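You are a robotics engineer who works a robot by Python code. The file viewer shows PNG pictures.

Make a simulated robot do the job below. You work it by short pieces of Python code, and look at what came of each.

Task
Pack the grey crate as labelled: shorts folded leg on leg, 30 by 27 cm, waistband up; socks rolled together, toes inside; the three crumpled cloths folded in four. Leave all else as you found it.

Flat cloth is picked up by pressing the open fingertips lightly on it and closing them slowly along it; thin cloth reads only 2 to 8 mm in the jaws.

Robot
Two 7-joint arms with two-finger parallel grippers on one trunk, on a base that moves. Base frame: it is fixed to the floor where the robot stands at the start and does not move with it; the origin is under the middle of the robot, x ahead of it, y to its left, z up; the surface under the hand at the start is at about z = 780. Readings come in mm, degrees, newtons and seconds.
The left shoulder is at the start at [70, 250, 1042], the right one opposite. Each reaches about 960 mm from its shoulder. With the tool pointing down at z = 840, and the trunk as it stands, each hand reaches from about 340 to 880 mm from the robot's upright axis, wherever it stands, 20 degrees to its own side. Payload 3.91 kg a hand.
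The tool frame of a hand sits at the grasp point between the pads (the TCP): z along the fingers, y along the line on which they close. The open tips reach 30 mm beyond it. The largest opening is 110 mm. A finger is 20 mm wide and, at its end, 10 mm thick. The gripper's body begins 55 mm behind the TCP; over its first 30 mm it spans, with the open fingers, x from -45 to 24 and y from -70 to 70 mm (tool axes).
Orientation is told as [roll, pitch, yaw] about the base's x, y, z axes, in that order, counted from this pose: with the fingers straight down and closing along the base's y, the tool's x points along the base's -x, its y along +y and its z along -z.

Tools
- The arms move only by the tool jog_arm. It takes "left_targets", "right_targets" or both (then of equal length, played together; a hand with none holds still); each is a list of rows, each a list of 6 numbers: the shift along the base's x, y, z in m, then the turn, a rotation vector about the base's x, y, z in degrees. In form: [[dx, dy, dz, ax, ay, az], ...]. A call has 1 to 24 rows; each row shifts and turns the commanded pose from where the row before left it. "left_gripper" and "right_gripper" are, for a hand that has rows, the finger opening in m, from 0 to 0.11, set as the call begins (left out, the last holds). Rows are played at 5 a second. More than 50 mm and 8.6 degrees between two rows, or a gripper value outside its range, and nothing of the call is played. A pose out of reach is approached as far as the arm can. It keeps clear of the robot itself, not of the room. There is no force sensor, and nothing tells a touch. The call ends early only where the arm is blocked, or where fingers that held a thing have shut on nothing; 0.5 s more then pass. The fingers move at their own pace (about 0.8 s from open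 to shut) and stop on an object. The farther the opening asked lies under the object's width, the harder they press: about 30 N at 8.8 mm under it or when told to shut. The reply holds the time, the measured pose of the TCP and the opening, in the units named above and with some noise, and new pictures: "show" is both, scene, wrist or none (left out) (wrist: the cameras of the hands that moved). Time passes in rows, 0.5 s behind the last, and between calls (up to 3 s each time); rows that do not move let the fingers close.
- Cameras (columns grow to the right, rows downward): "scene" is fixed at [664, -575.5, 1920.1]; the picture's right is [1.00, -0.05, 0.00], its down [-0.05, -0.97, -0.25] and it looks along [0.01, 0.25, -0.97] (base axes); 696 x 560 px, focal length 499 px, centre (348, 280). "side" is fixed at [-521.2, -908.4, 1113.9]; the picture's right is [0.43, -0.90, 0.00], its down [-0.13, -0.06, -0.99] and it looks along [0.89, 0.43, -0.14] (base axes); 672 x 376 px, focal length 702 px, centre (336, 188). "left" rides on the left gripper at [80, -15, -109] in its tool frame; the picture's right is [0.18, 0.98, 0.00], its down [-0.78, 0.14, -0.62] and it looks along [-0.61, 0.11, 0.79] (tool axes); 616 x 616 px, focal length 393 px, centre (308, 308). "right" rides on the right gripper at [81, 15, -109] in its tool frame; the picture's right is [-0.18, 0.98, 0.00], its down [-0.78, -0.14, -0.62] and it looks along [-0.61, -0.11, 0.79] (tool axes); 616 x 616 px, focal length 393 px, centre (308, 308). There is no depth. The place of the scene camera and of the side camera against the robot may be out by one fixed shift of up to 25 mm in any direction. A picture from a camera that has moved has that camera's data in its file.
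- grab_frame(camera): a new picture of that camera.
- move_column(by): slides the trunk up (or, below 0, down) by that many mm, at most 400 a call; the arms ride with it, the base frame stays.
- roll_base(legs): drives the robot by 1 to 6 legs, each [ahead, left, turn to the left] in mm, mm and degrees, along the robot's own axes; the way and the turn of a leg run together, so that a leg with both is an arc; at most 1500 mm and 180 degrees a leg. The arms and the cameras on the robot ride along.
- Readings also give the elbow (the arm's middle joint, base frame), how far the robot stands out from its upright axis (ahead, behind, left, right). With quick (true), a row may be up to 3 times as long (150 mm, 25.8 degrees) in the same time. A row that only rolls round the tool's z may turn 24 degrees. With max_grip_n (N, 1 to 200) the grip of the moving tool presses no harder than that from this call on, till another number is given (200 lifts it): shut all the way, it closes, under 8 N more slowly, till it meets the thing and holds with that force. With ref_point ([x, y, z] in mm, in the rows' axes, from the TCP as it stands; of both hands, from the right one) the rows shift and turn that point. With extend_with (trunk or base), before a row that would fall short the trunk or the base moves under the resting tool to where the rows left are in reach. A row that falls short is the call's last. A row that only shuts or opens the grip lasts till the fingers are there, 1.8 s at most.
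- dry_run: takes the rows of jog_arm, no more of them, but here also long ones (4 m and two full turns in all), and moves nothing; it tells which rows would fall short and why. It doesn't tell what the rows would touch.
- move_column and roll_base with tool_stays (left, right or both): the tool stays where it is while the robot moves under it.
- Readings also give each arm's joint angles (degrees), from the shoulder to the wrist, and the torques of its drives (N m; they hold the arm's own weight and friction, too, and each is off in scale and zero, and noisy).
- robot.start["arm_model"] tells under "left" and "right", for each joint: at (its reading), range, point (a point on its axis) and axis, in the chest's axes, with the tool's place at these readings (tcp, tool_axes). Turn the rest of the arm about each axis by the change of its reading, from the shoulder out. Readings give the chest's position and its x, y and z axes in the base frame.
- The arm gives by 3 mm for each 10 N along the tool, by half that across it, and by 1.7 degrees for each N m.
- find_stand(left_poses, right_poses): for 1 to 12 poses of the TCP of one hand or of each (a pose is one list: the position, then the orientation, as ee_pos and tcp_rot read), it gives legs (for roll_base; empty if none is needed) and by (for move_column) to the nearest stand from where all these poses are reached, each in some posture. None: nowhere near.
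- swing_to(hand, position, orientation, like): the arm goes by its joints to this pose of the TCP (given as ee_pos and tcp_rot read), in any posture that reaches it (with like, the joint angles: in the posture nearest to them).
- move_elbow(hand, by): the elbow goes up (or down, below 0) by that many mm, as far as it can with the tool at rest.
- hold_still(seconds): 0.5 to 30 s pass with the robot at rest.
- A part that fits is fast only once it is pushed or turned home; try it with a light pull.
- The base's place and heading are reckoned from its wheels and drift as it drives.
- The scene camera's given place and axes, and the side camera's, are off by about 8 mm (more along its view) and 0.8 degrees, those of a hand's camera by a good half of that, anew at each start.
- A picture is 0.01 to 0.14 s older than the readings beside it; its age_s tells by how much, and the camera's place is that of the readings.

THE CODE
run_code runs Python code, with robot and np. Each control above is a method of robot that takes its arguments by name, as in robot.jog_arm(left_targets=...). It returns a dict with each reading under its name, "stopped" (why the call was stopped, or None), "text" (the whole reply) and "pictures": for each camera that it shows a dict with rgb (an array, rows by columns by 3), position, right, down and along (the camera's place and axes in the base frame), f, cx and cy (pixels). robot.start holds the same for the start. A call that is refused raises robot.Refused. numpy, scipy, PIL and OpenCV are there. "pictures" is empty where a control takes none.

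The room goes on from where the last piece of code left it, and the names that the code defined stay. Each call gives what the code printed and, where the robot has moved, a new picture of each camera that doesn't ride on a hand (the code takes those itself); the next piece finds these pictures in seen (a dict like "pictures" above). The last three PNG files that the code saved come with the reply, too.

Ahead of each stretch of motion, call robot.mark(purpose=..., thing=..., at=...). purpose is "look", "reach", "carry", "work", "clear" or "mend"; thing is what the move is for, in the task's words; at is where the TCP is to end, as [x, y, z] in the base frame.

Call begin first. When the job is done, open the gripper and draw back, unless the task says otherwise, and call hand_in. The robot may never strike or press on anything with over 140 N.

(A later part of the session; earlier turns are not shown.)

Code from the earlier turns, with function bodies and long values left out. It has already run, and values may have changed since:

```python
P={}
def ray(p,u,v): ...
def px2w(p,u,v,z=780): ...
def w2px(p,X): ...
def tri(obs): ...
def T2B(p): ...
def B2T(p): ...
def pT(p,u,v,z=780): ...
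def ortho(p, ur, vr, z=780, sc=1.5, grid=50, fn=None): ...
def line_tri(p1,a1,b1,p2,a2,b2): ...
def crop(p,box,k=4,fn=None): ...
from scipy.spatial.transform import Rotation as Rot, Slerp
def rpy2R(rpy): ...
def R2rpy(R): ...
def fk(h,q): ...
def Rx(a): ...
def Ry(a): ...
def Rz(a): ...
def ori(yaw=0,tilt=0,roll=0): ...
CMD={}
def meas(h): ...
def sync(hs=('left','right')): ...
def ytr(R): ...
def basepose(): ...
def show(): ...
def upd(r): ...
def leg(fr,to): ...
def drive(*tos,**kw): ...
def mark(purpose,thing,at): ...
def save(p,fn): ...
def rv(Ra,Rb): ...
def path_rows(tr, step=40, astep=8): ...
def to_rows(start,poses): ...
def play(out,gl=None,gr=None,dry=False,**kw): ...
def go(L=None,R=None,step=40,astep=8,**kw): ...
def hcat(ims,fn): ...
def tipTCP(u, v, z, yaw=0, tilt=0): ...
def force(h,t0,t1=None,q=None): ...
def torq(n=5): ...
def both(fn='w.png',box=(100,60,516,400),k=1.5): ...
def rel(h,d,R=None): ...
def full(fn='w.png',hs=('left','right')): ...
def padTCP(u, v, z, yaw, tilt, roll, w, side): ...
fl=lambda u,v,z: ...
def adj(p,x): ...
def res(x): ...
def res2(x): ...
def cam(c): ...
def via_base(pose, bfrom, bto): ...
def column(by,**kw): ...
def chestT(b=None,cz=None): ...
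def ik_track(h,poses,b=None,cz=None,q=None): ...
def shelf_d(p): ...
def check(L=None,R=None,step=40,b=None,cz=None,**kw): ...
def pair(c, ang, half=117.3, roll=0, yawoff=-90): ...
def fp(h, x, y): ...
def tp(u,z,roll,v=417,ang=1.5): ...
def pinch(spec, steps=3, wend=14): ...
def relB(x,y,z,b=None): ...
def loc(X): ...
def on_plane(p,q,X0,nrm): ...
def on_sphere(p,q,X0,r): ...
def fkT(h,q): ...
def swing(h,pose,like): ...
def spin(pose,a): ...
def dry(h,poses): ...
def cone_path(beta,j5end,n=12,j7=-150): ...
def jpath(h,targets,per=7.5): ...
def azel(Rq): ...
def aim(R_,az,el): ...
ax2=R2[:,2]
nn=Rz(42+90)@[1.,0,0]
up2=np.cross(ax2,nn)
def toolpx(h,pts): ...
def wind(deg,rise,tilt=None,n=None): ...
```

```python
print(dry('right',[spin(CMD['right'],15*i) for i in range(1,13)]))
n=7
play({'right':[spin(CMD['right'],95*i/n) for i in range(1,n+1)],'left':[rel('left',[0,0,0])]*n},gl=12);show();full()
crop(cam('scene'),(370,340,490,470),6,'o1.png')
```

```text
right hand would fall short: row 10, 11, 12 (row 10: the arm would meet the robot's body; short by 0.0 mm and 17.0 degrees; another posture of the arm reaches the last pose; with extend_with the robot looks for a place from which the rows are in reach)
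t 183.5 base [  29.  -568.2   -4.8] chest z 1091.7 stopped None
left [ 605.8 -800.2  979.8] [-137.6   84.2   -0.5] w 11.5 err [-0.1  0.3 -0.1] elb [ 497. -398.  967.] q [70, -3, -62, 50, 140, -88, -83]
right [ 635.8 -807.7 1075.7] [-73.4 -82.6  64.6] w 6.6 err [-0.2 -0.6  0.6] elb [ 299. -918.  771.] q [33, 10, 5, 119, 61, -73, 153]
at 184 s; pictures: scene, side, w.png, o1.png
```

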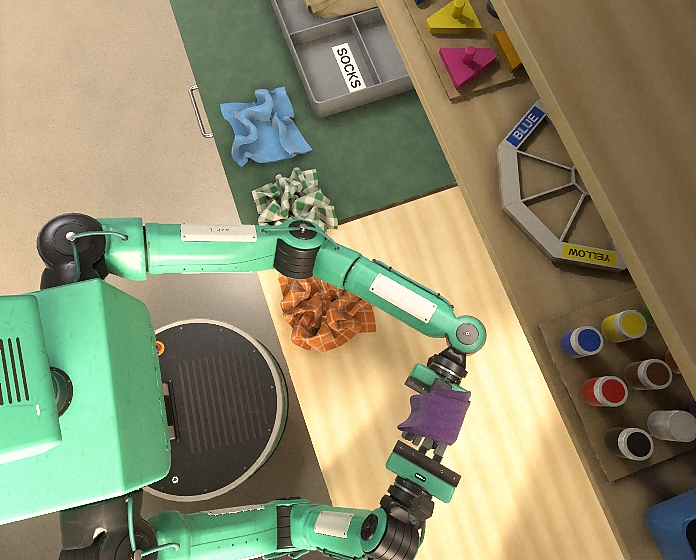

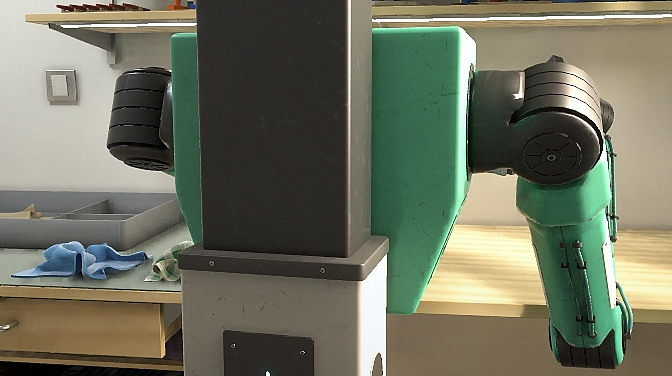

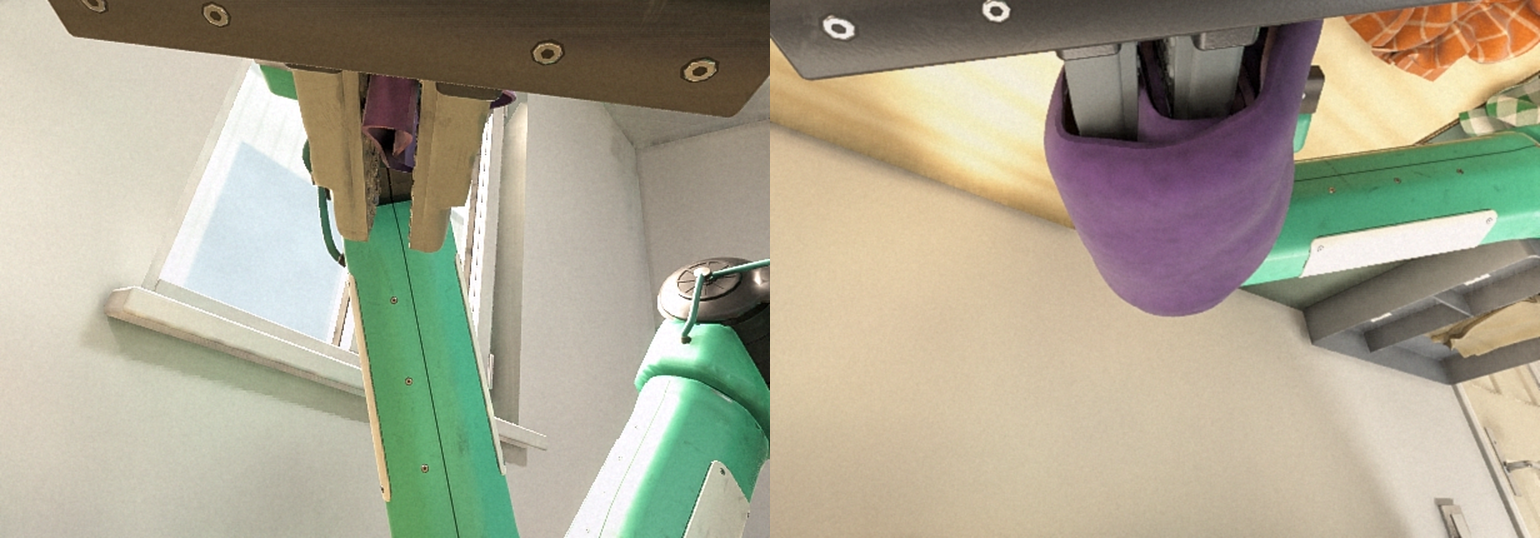

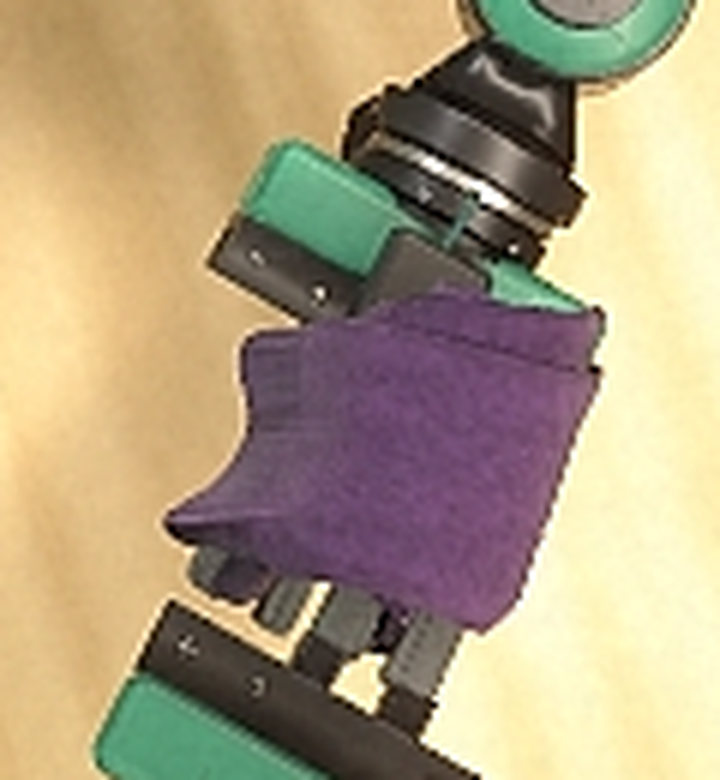

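```python
pl,Rl=CMD['left'];C=CMD['right'][0]+ax2*30;Rs=ori(-138,0,90)
L=[(pl-Rl[:,2]*55+[0,0,-15],Rl),(pl-Rl[:,2]*105+nn*25+[0,0,-12],ori(-122,84)),(C+nn*115+ax2*35+[0,0,-45],Rot.from_rotvec(rv(Rl,Rs)*.6).as_matrix()@Rl),(C+nn*125+[0,0,0],Rs)]
check(L,None)
mark('reach','socks',C)
go(L,None,gl=90,step=35);show();full()
crop(cam('scene'),(370,340,490,470),6,'o1.png')
```

```text
left n 18 ikerr 0 shelf: elb 360 wr 207 cam 246 | elb vmin -407 zmin 929 cam zmin 902 end [ 468. -212.  929.] | lim [93. 18. 73. 20. 23. 18. 84.] q [ 63.  23. -65. 124.   5. -53. -30.]
dry 18 every row is in reach
t 188.9 base [  29.  -568.2   -4.8] chest z 1092.2 stopped None
left [ 574.7 -694.3 1073.4] [-138.1    0.1   90.2] w 89.6 err [ 0.1 -0.2 -0.1] elb [ 469. -213.  926.] q [62, 23, -65, 125, 4, -54, -31]
right [ 636.3 -806.8 1075.4] [-73.  -82.5  64.9] w 6.6 err [0.3 0.2 0.3] elb [ 299. -918.  772.] q [32, 10, 5, 119, 61, -73, 152]
at 189 s; pictures: scene, side, w.png, o1.png
```

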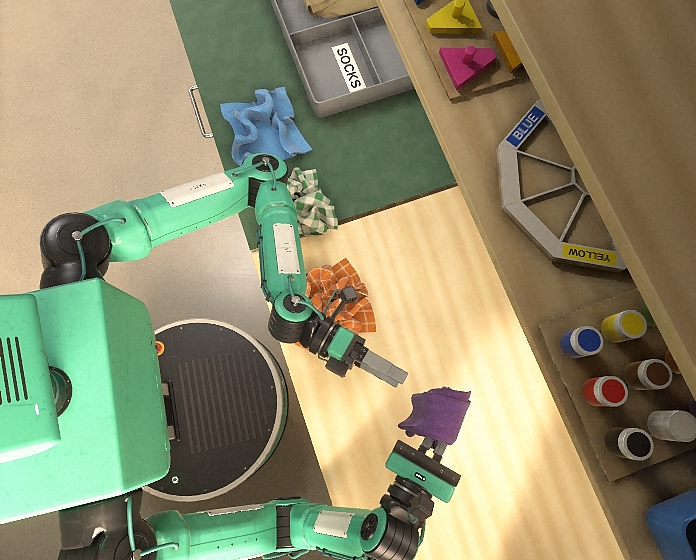

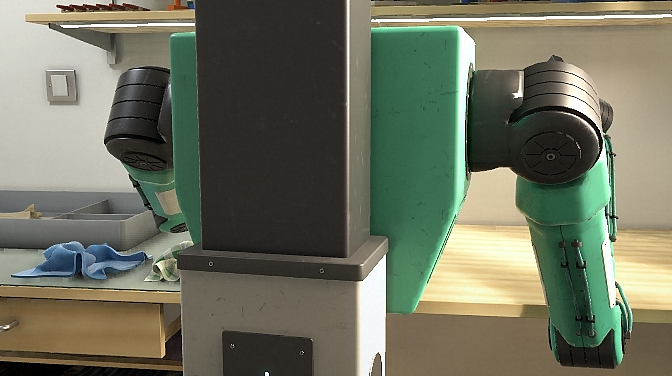

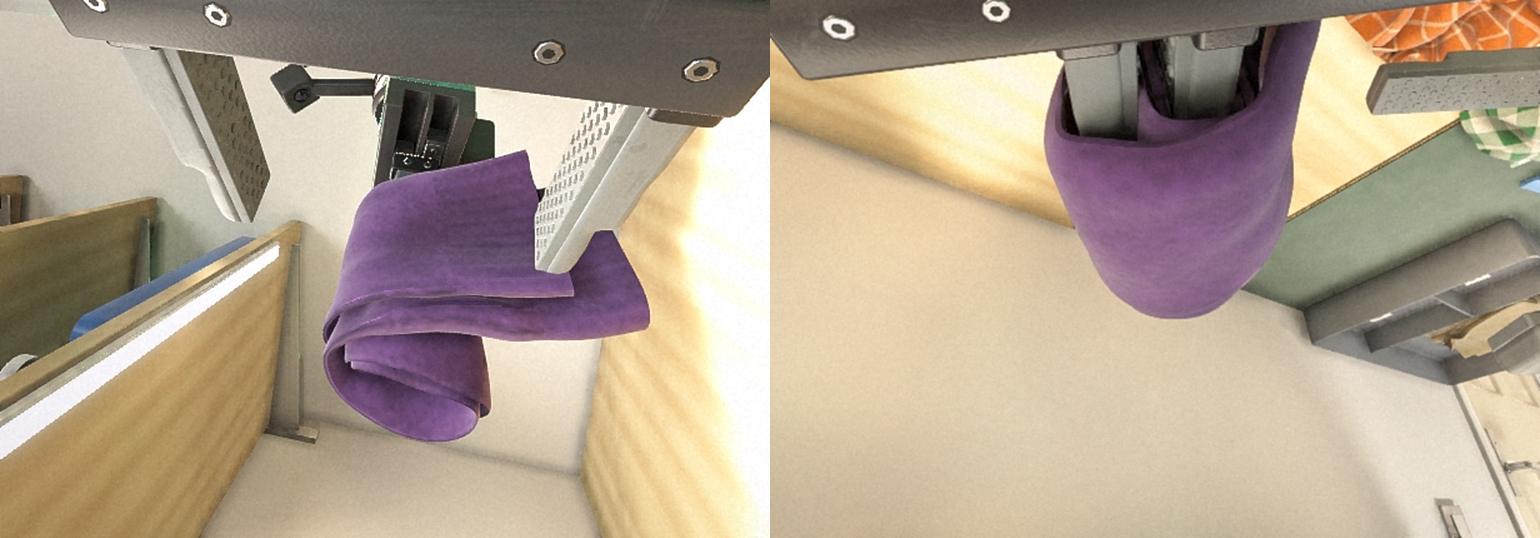

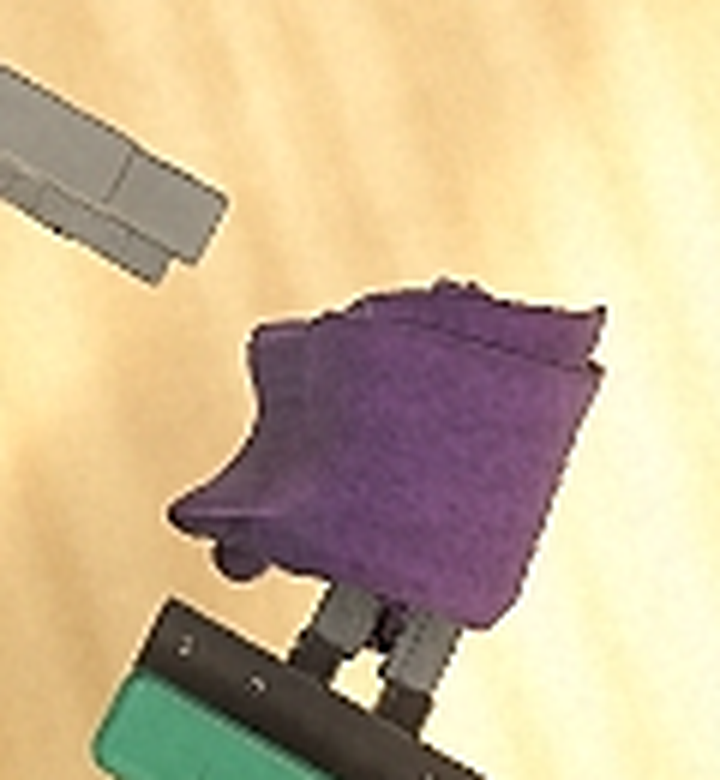

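```python
pR=meas('right')[0]
def locR(X): X=np.array(X)-pR;return np.array([X@ax2,X@nn,X[2]])
for n_,x,y,offn in(('bottom tip end',490,405,-10),('bottom mid',478,340,0),('top tip end',324,345,0),('top root end',357,210,0),('outer cuff heel',573,295,38),('outer cuff instep',526,151,50),('inner cuff heel',649,325,30),('inner cuff instep',610,232,30)):
    print(n_,locR(on_plane(P['left'],fp('left',x,y),pR+nn*offn,nn)))
for n_,x,y in(('far side tip',603,312),('far side root',505,615),('near tip',255,335),('near root',168,515),('root end',400,600)):
    print(n_,locR(pT(P['scene'],370+x/6,340+y/6,1075 if 'far' in n_ or 'end' in n_ else 1020)))
print('fingers',locR(pT(P['scene'],370+375/6,340+660/6,1075)))
```

```text
bottom tip end [ 59.2 -10.  -52.2]
bottom mid [ 34.4   0.  -43.8]
top tip end [45.7 -0.  26.2]
top root end [-28.1   0.   26.8]
outer cuff heel [ 23.7  38.  -76.5]
outer cuff instep [-40.7  50.  -54.5]
inner cuff heel [  29.2   30.  -109.2]
inner cuff instep [-13.3  30.  -97.7]
far side tip [ 66.3 -19.   -0.4]
far side root [-19.2 -30.5  -0.4]
near tip [ 21.   56.7 -55.4]
near root [-36.7  55.5 -55.4]
root end [-29.6  -3.7  -0.4]
fingers [-46.8  -4.8  -0.4]
at 189 s; pictures: none, as the robot has not moved
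```

```python
Cg=pR+ax2*13+[0,0,-3]
L=[(Cg+nn*85,Rs),(Cg+nn*0,Rs,18)]
check(L,None)
mark('work','socks',Cg)
go(L,None,gl=84,step=30)
go([rel('left',[0,0,0])],None,gl=50);show();full()
crop(cam('scene'),(370,340,490,470),6,'o1.png')
```

```text
left n 7 ikerr 0 shelf: elb 408 wr 293 cam 220 | elb vmin -311 zmin 926 cam zmin 1072 end [ 490. -311.  941.] | lim [104.  32.  80.  23. 160.  62. 140.] q [ 66.   9. -67. 101.   3. -45. -32.]
dry 7 every row is in reach
t 192.6 base [  29.  -568.2   -4.8] chest z 1092.2 stopped None
left [ 645.6 -798.1 1071.7] [-138.1   -0.    90. ] w 51.0 err [-0.3  0.1 -0. ] elb [ 493. -312.  939.] q [66, 9, -67, 103, 3, -46, -32]
right [ 635.9 -807.  1076.3] [-72.  -82.5  65.9] w 6.6 err [-0.1  0.1  1.2] elb [ 299. -917.  772.] q [33, 10, 5, 119, 61, -73, 152]
at 193 s; pictures: scene, side, w.png, o1.png
```

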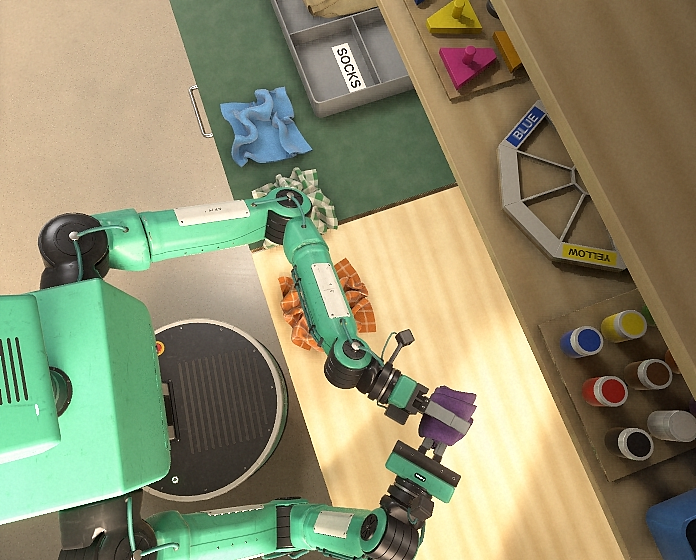

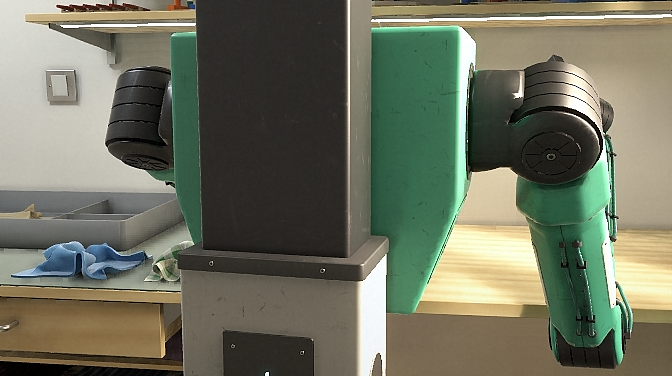

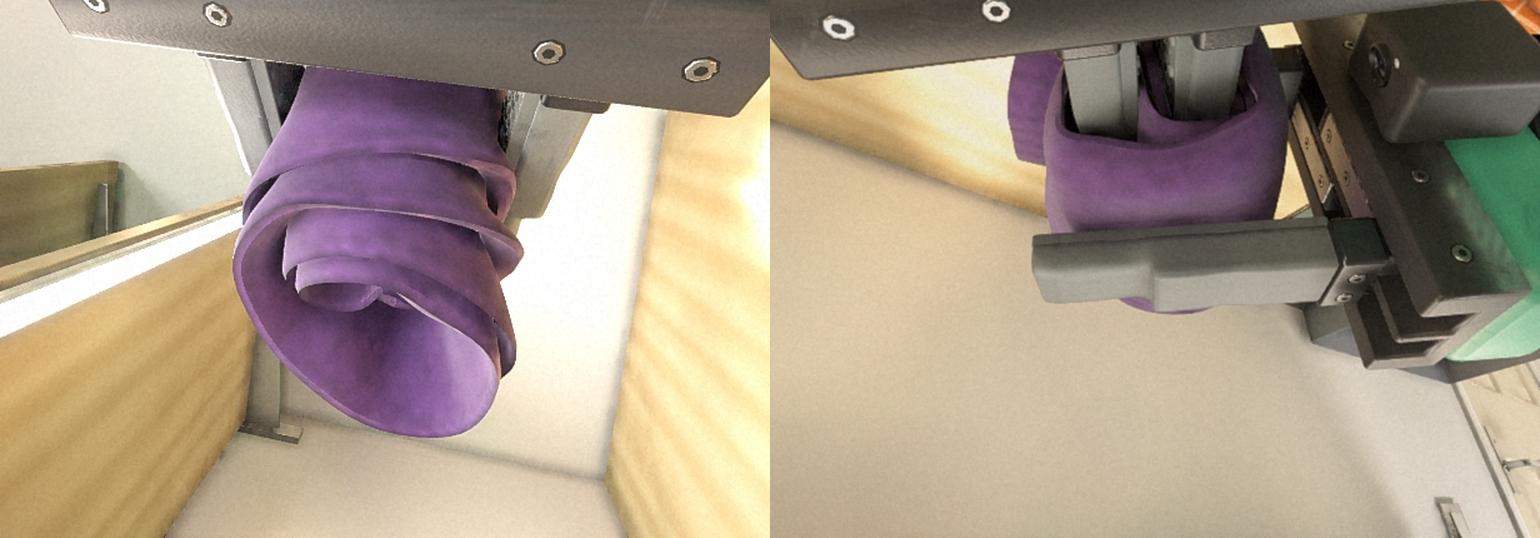

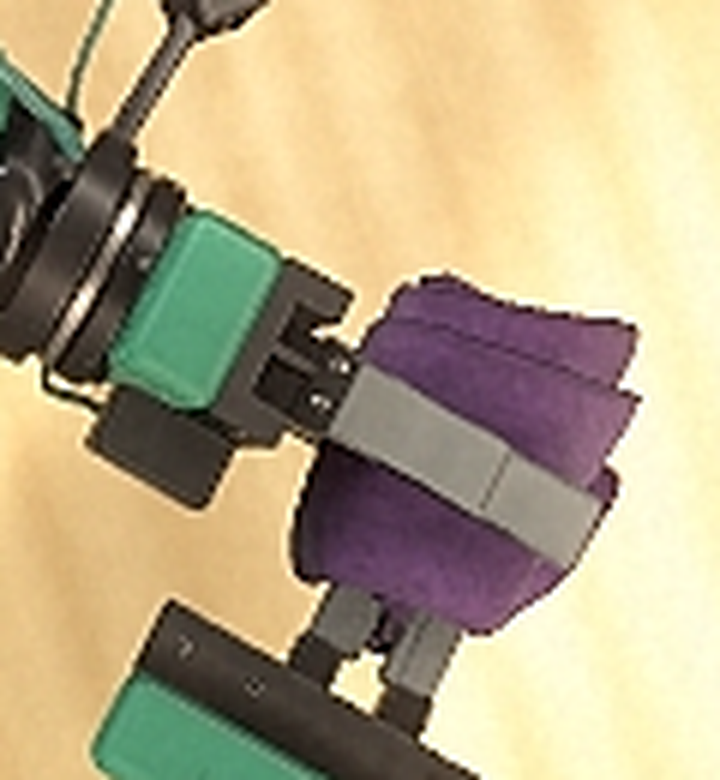

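```python
mark('clear','socks',CMD['right'][0]-ax2*90)
go([rel('left',[0,0,0])],[rel('right',[0,0,0])],gl=54,gr=14)
go(None,[rel('right',-ax2*30)],step=8);show();full()
crop(cam('scene'),(370,340,490,470),6,'o1.png')
```

```text
t 194.5 base [  29.  -568.2   -4.8] chest z 1092.3 stopped None
left [ 644.9 -798.5 1072.5] [-138.1   -0.    89.9] w 54.1 err [-1.  -0.4  0.8] elb [ 493. -311.  940.] q [66, 9, -67, 103, 3, -46, -32]
right [ 614.1 -827.4 1077.4] [-72.  -82.6  66. ] w 13.1 err [ 0.4 -0.3  0.7] elb [ 287. -931.  768.] q [31, 12, 8, 122, 64, -75, 153]
at 195 s; pictures: scene, side, w.png, o1.png
```

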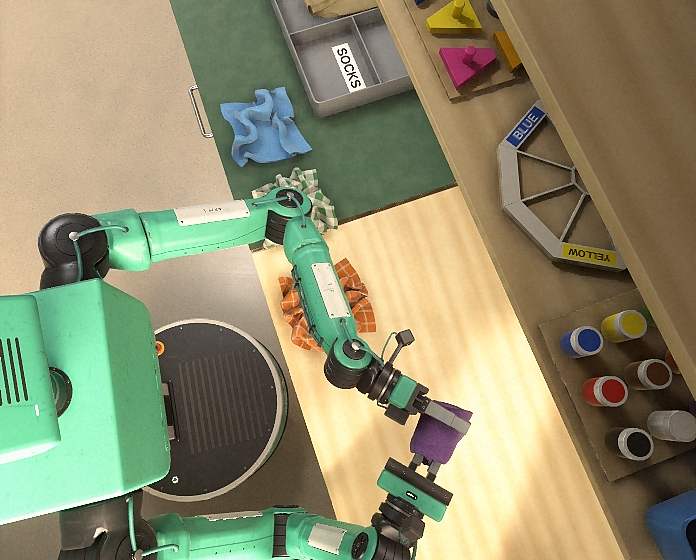

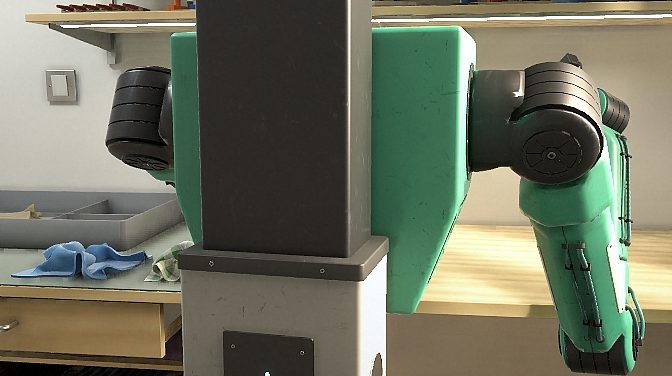

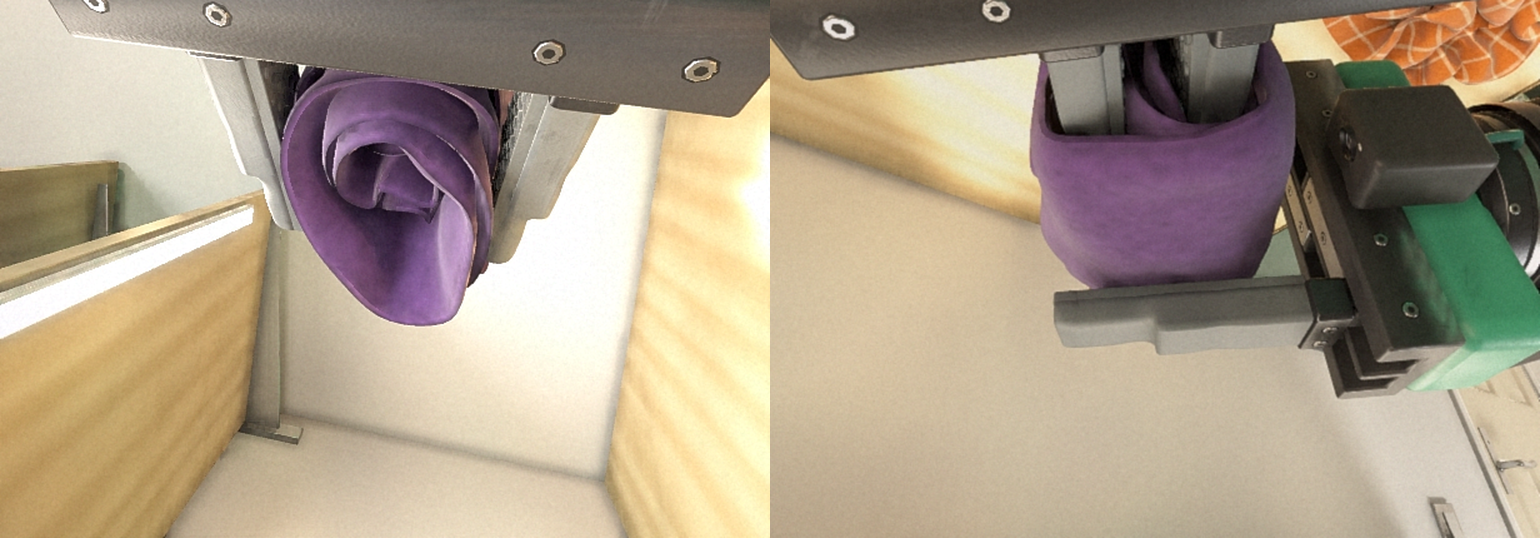

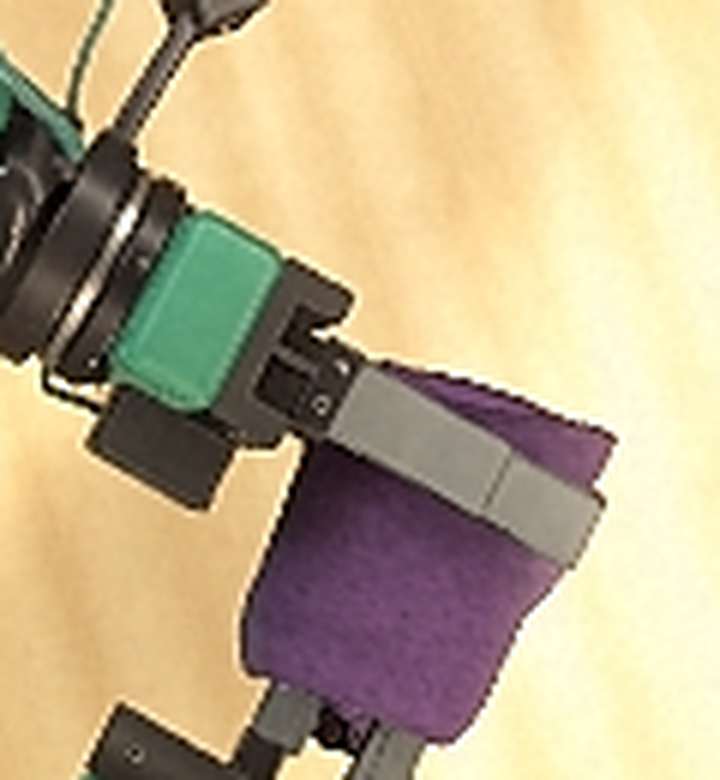

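```python
go([rel('left',[0,0,2])],None,gl=0,max_grip_n=6);show()
go(None,[rel('right',-ax2*22)],step=6);show();full()
crop(cam('scene'),(370,350,490,480),6,'o1.png')
```

```text
t 195.8 base [  29.  -568.2   -4.8] chest z 1092.3 stopped None
left [ 645.6 -798.  1073.3] [-138.1    0.3   90.1] w 40.2 err [-0.3  0.2 -0.4] elb [ 493. -312.  939.] q [66, 9, -66, 103, 3, -46, -32]
right [ 614.4 -827.4 1078.6] [-70.4 -82.7  67.6] w 13.1 err [ 0.6 -0.3  1.9] elb [ 287. -930.  768.] q [31, 12, 8, 122, 64, -75, 153]
t 197.1 base [  29.  -568.2   -4.8] chest z 1092.3 stopped None
left [ 645.5 -798.  1074.4] [-138.1   -0.1   89.9] w 25.8 err [-0.4  0.2  0.7] elb [ 493. -311.  941.] q [66, 9, -67, 103, 3, -46, -32]
right [ 598.  -842.  1078.1] [-72.2 -82.6  65.7] w 13.3 err [ 0.6 -0.2  0.3] elb [ 277. -940.  765.] q [30, 14, 10, 123, 66, -76, 154]
at 198 s; pictures: scene, side, w.png, o1.png
```

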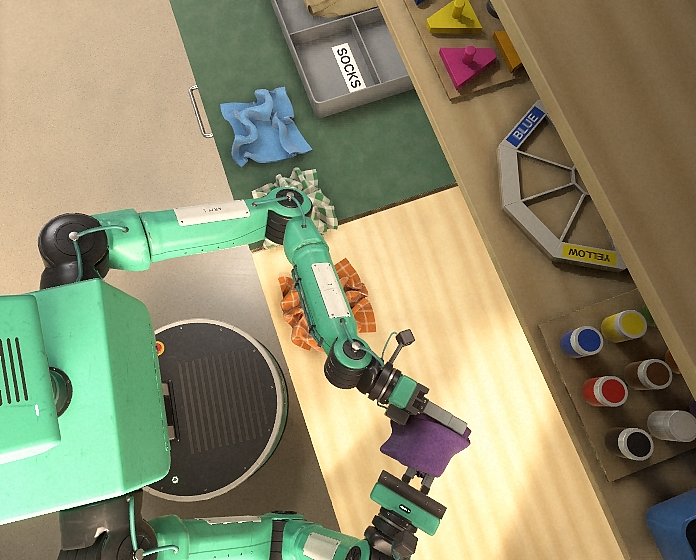

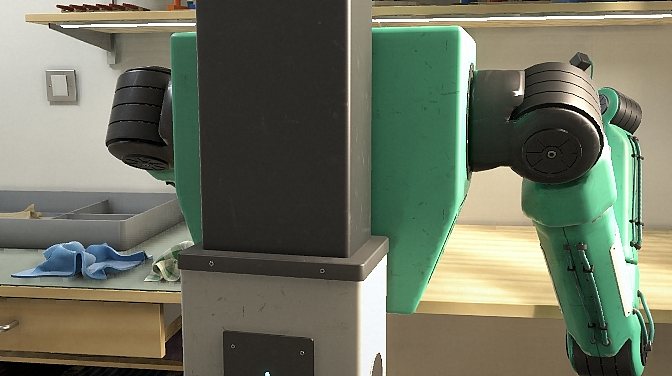

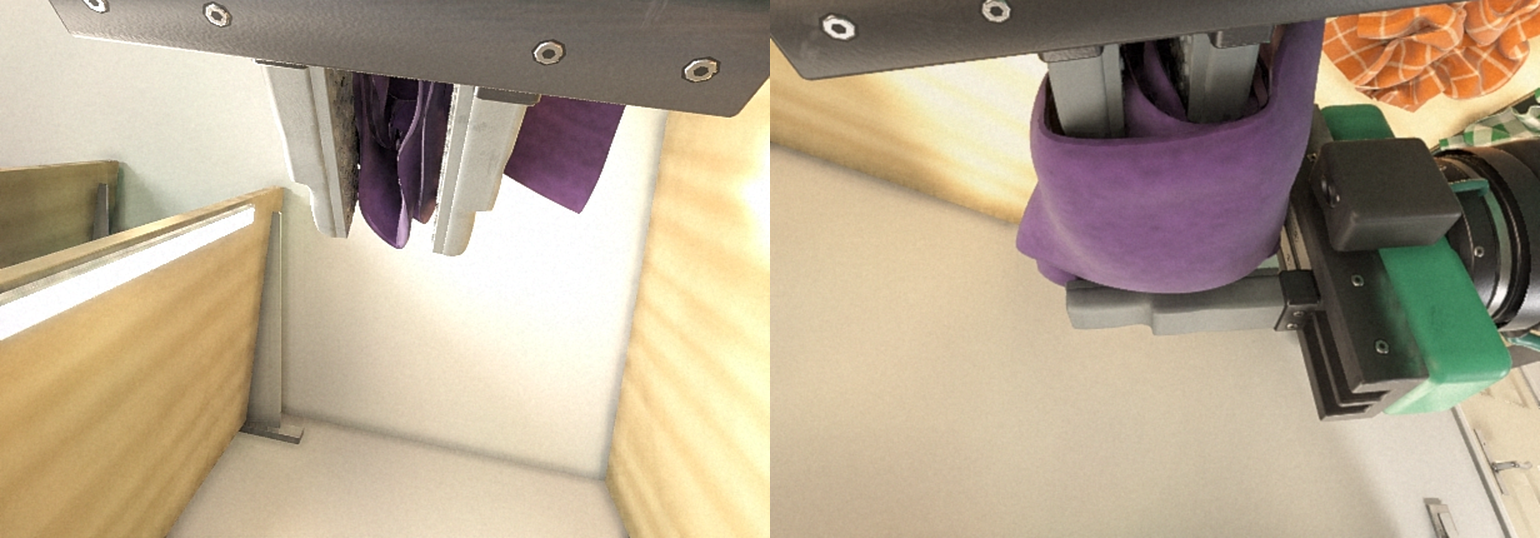

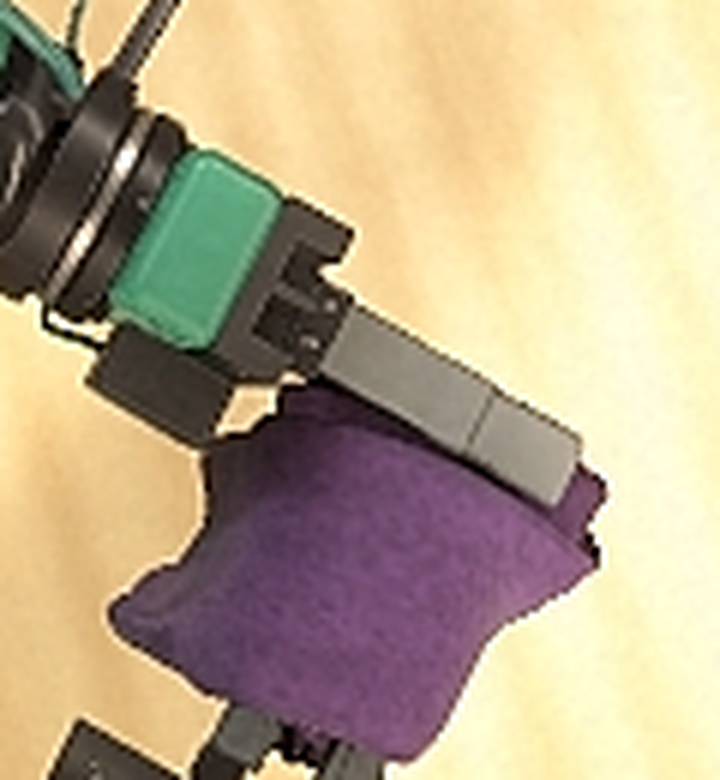

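```python
mark('mend','socks',CMD['right'][0]+ax2*13)
pR=CMD['right'][0];Cg=pR+ax2*20+[0,0,-3]
go([rel('left',[0,0,-4]),rel('left',nn*80+[0,0,-4]),(Cg+nn*100,Rs)],None,gl=88,max_grip_n=200,step=35)
go(None,[rel('right',[0,0,0])]*2,gr=26);show()
go(None,[rel('right',[0,0,0])],gr=17);show();full()
```

```text
t 201.5 base [  29.  -568.2   -4.8] chest z 1092.1 stopped None
left [ 545.  -753.9 1074.1] [-138.2   -0.1   90.2] w 87.8 err [-0.3  0.2  0.3] elb [ 480. -282.  917.] q [62, 13, -68, 122, 0, -60, -30]
right [ 597.4 -841.8 1078.7] [-72.6 -82.7  65.3] w 26.2 err [-0.1 -0.   0.9] elb [ 278. -941.  766.] q [30, 14, 10, 123, 66, -76, 154]
t 202.2 base [  29.  -568.2   -4.8] chest z 1092.1 stopped None
left [ 545.  -753.9 1074.1] [-138.2   -0.1   90.2] w 87.8 err [-0.3  0.2  0.3] elb [ 480. -282.  917.] q [62, 13, -68, 122, 0, -60, -30]
right [ 598.  -842.3 1078.4] [-73.1 -82.7  64.9] w 16.3 err [ 0.5 -0.5  0.6] elb [ 278. -941.  766.] q [30, 14, 10, 123, 66, -76, 154]
at 203 s; pictures: scene, side, w.png
```

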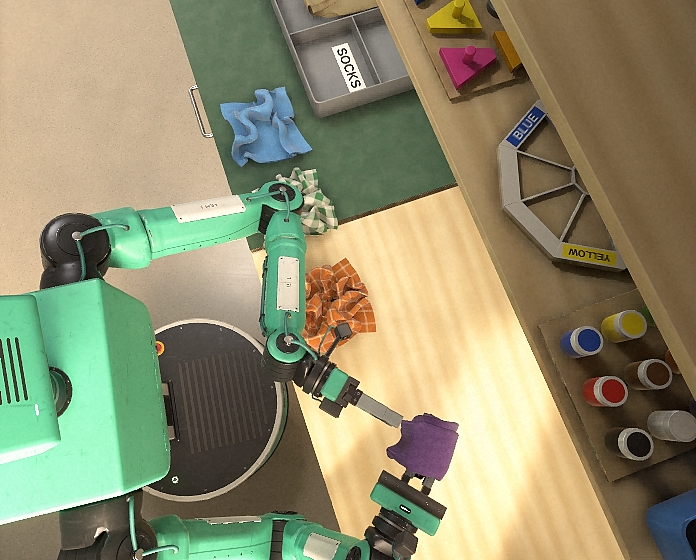

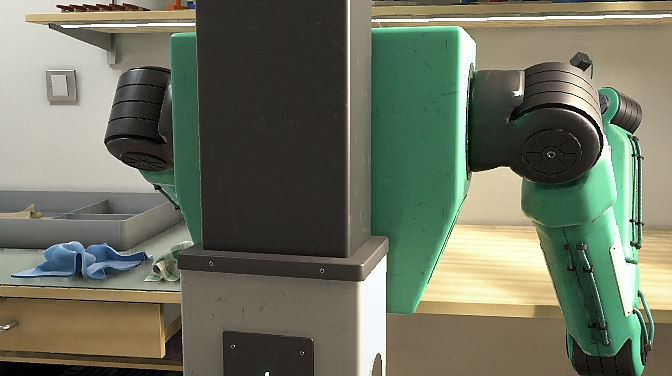

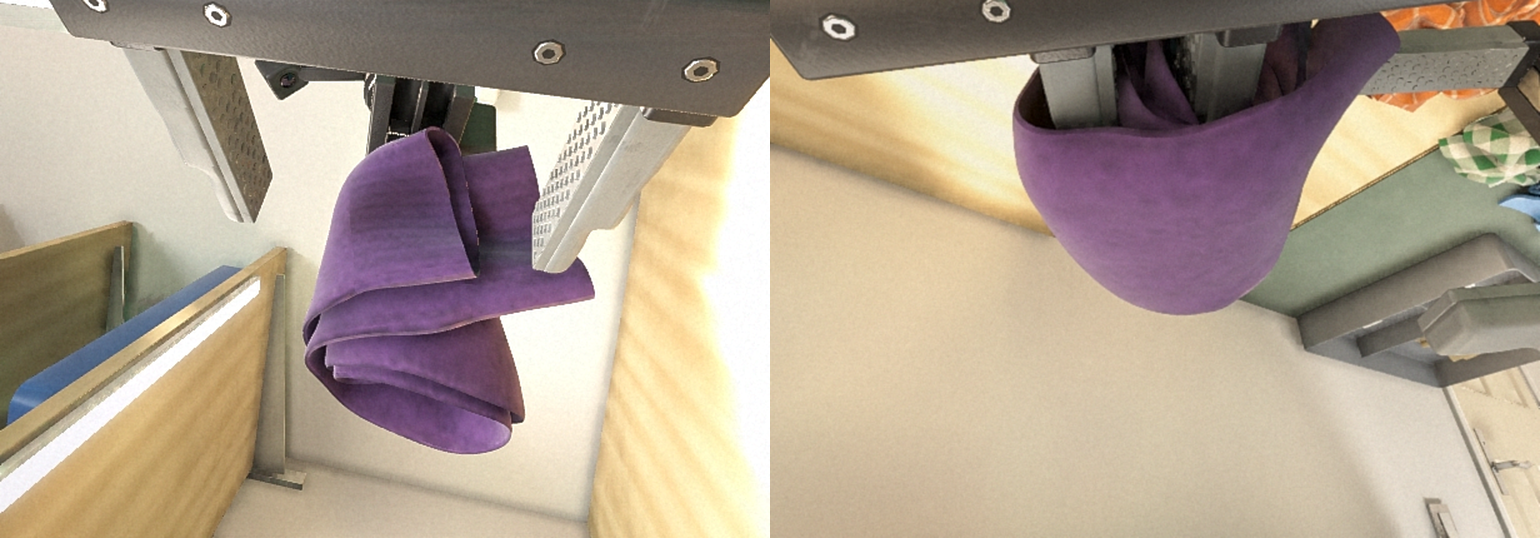

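```python
pR,RR=CMD['right'];Cg=pR+ax2*43+[0,0,-4]
def orb(roll,rad): Rq=ori(-138,0,roll);return (Cg-Rq[:,2]*rad,Rq)
L=[orb(65,100),orb(35,92),orb(8,84),orb(0,60)]
R=[spin((pR,RR),-a) for a in(10,20,32,40)]
check(L+[orb(0,0)],R+[R[-1]])
mark('reach','socks',Cg)
go(L,R,gl=105,step=35);show();full()
crop(cam('scene'),(370,370,490,500),6,'o1.png')
```

```text
left n 15 ikerr 0 shelf: elb 260 wr 113 cam 57 | elb vmin -512 zmin 948 cam zmin 1096 end [ 478. -495. 1145.] | lim [67.  2. 79. 24. 82.  3. 98.] q [  97.  -18.  -68.   46.   81. -109.  -70.]
right n 15 ikerr 0 shelf: elb 681 wr 335 cam 252 | elb vmin -980 zmin 765 cam zmin 1138 end [ 261. -980.  773.] | lim [ 94.  37. 137.  21.  95.  39.  21.] q [ 28.  20.   7. 123.  69. -70. 116.]
dry 15 every row is in reach
t 209.6 base [  29.  -568.2   -4.8] chest z 1092.3 stopped None
left [ 628.3 -812.8 1131.2] [-138.1   -0.    -0.1] w 105.0 err [-1.   0.3 -0.4] elb [ 466. -496. 1209.] q [107, -18, -76, 41, 94, -108, -72]
right [ 597.5 -842.3 1078.3] [-50.9 -43.5  85.9] w 16.3 err [ 0.1 -0.5  0.5] elb [ 261. -982.  774.] q [29, 20, 6, 124, 69, -70, 117]
at 211 s; pictures: scene, side, w.png, o1.png
```

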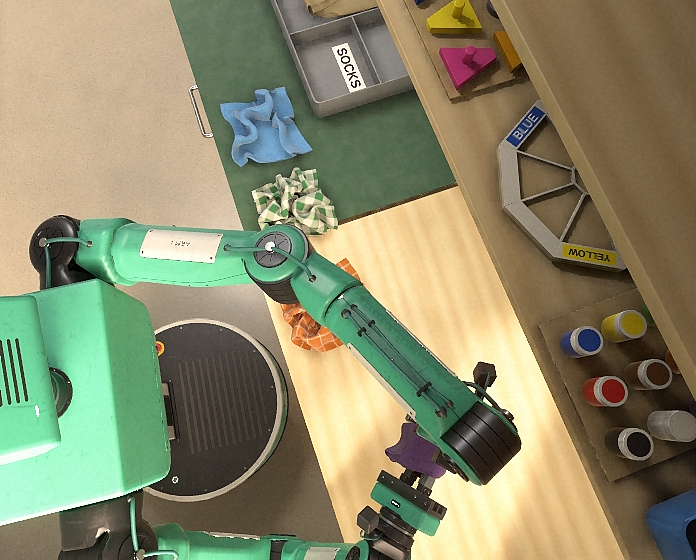

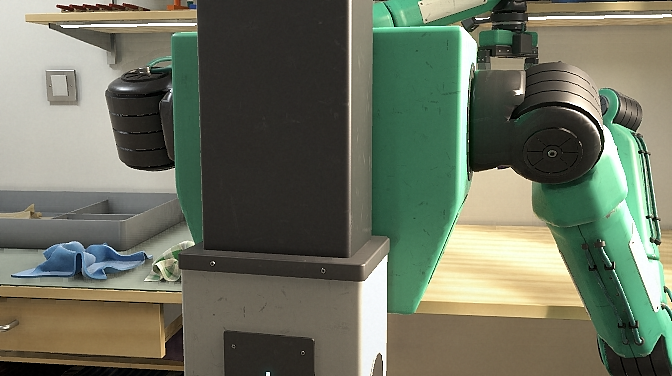

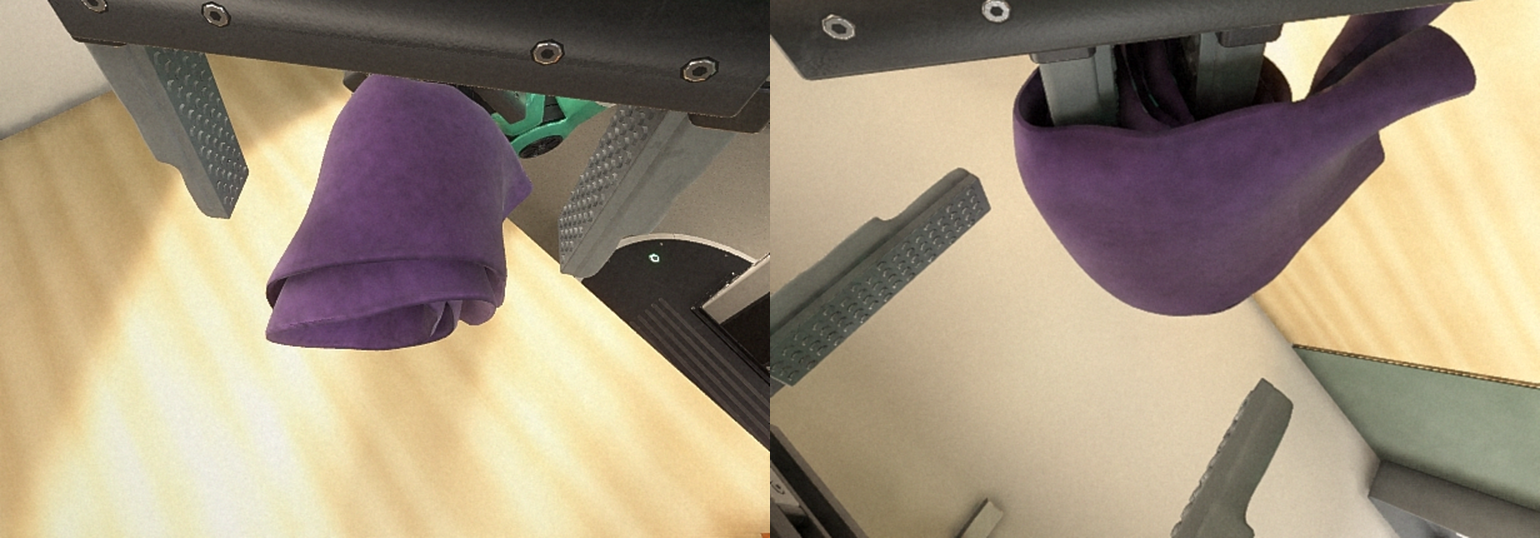

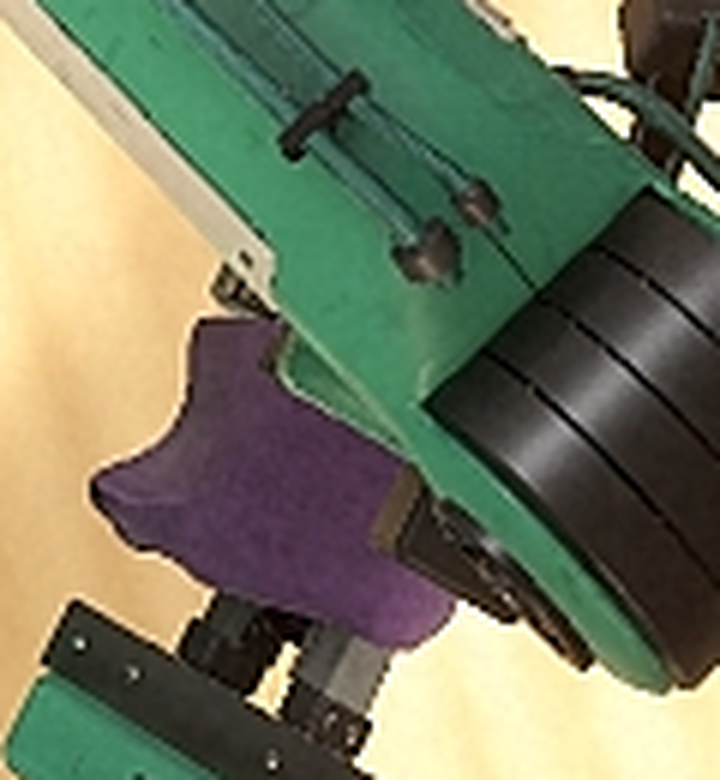

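```python
go([(Cg-ax2*1+[0,0,-2],ori(-138,0,0))],None,step=25)
go([rel('left',[0,0,0])],None,gl=0,max_grip_n=9);show()
cam('right');a=crop(P['right'],(150,100,500,400),2).rotate(180)
mark('clear','socks',CMD['right'][0]-ax2*90)
go(None,[rel('right',-ax2*15)],step=5);show()
cam('right');hcat([a,crop(P['right'],(150,100,500,400),2).rotate(180)],'o1.png')
```

```text
t 217.3 base [  29.  -568.2   -4.8] chest z 1092.8 stopped None
left [ 627.3 -813.3 1069. ] [-138.2   -0.    -0.3] w 49.8 err [-1.3  0.4 -0.6] elb [ 482. -478. 1182.] q [103, -15, -81, 49, 96, -102, -68]
right [ 597.8 -842.3 1078.4] [-50.9 -43.3  86. ] w 15.0 err [ 0.4 -0.6  0.6] elb [ 260. -982.  774.] q [29, 20, 6, 124, 68, -70, 116]
t 218.6 base [  29.  -568.2   -4.8] chest z 1092.8 stopped None
left [ 627.1 -813.9 1069.7] [-137.8   -0.     0. ] w 38.4 err [-1.5 -0.2  0.1] elb [ 482. -478. 1182.] q [103, -15, -81, 49, 96, -102, -68]
right [ 586.6 -852.5 1078.8] [-50.9 -43.5  85.9] w 16.2 err [ 0.3 -0.7  0.2] elb [ 253. -988.  773.] q [27, 21, 8, 125, 70, -70, 117]
at 219 s; pictures: scene, side, o1.png
```

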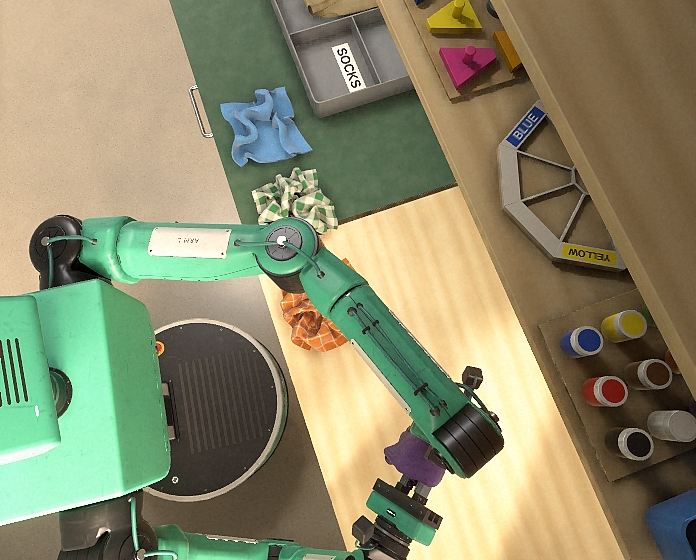

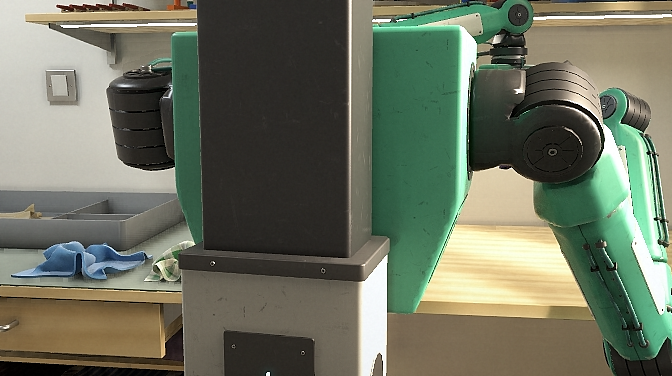

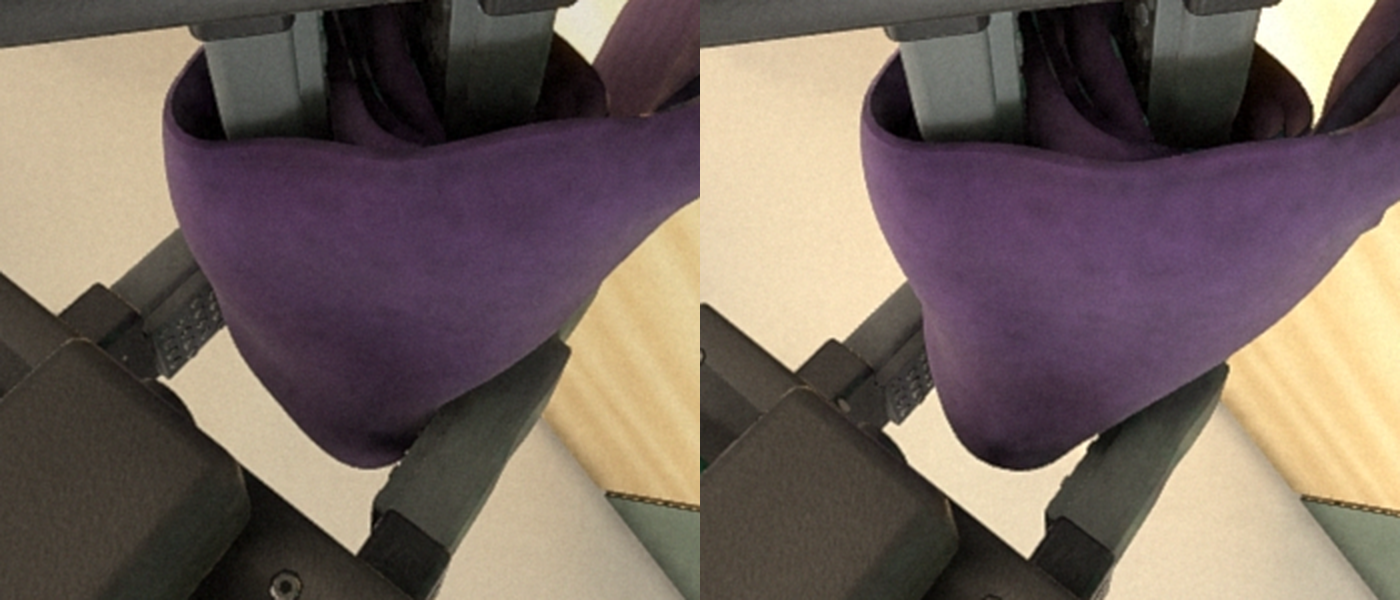

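```python
go([rel('left',[0,0,0])],None,gl=0,max_grip_n=14);show()
cam('right');a=crop(P['right'],(150,100,500,400),2).rotate(180)
go(None,[rel('right',-ax2*12)],step=4);show()
cam('right');hcat([a,crop(P['right'],(150,100,500,400),2).rotate(180)],'o1.png');full()
```

```text
t 222.9 base [  29.  -568.2   -4.8] chest z 1092.8 stopped None
left [ 627.5 -813.5 1068.9] [-137.9   -0.1    0.2] w 11.5 err [-1.1  0.3 -0.7] elb [ 483. -477. 1181.] q [103, -14, -81, 49, 96, -102, -68]
right [ 586.2 -852.7 1078.7] [-50.9 -43.4  85.9] w 16.0 err [-0.1 -0.9  0.1] elb [ 252. -989.  773.] q [27, 21, 8, 125, 70, -70, 117]
t 224.5 base [  29.  -568.2   -4.8] chest z 1092.8 stopped None
left [ 626.9 -813.8 1069.1] [-137.9   -0.1    0. ] w 10.2 err [-1.6 -0.1 -0.5] elb [ 482. -478. 1182.] q [103, -15, -81, 49, 96, -102, -68]
right [ 578.  -859.9 1080.2] [-50.9 -43.5  85.9] w 16.3 err [ 0.7 -0.1  1. ] elb [ 247. -993.  772.] q [27, 22, 10, 125, 72, -71, 117]
at 226 s; pictures: scene, side, o1.png, w.png
```

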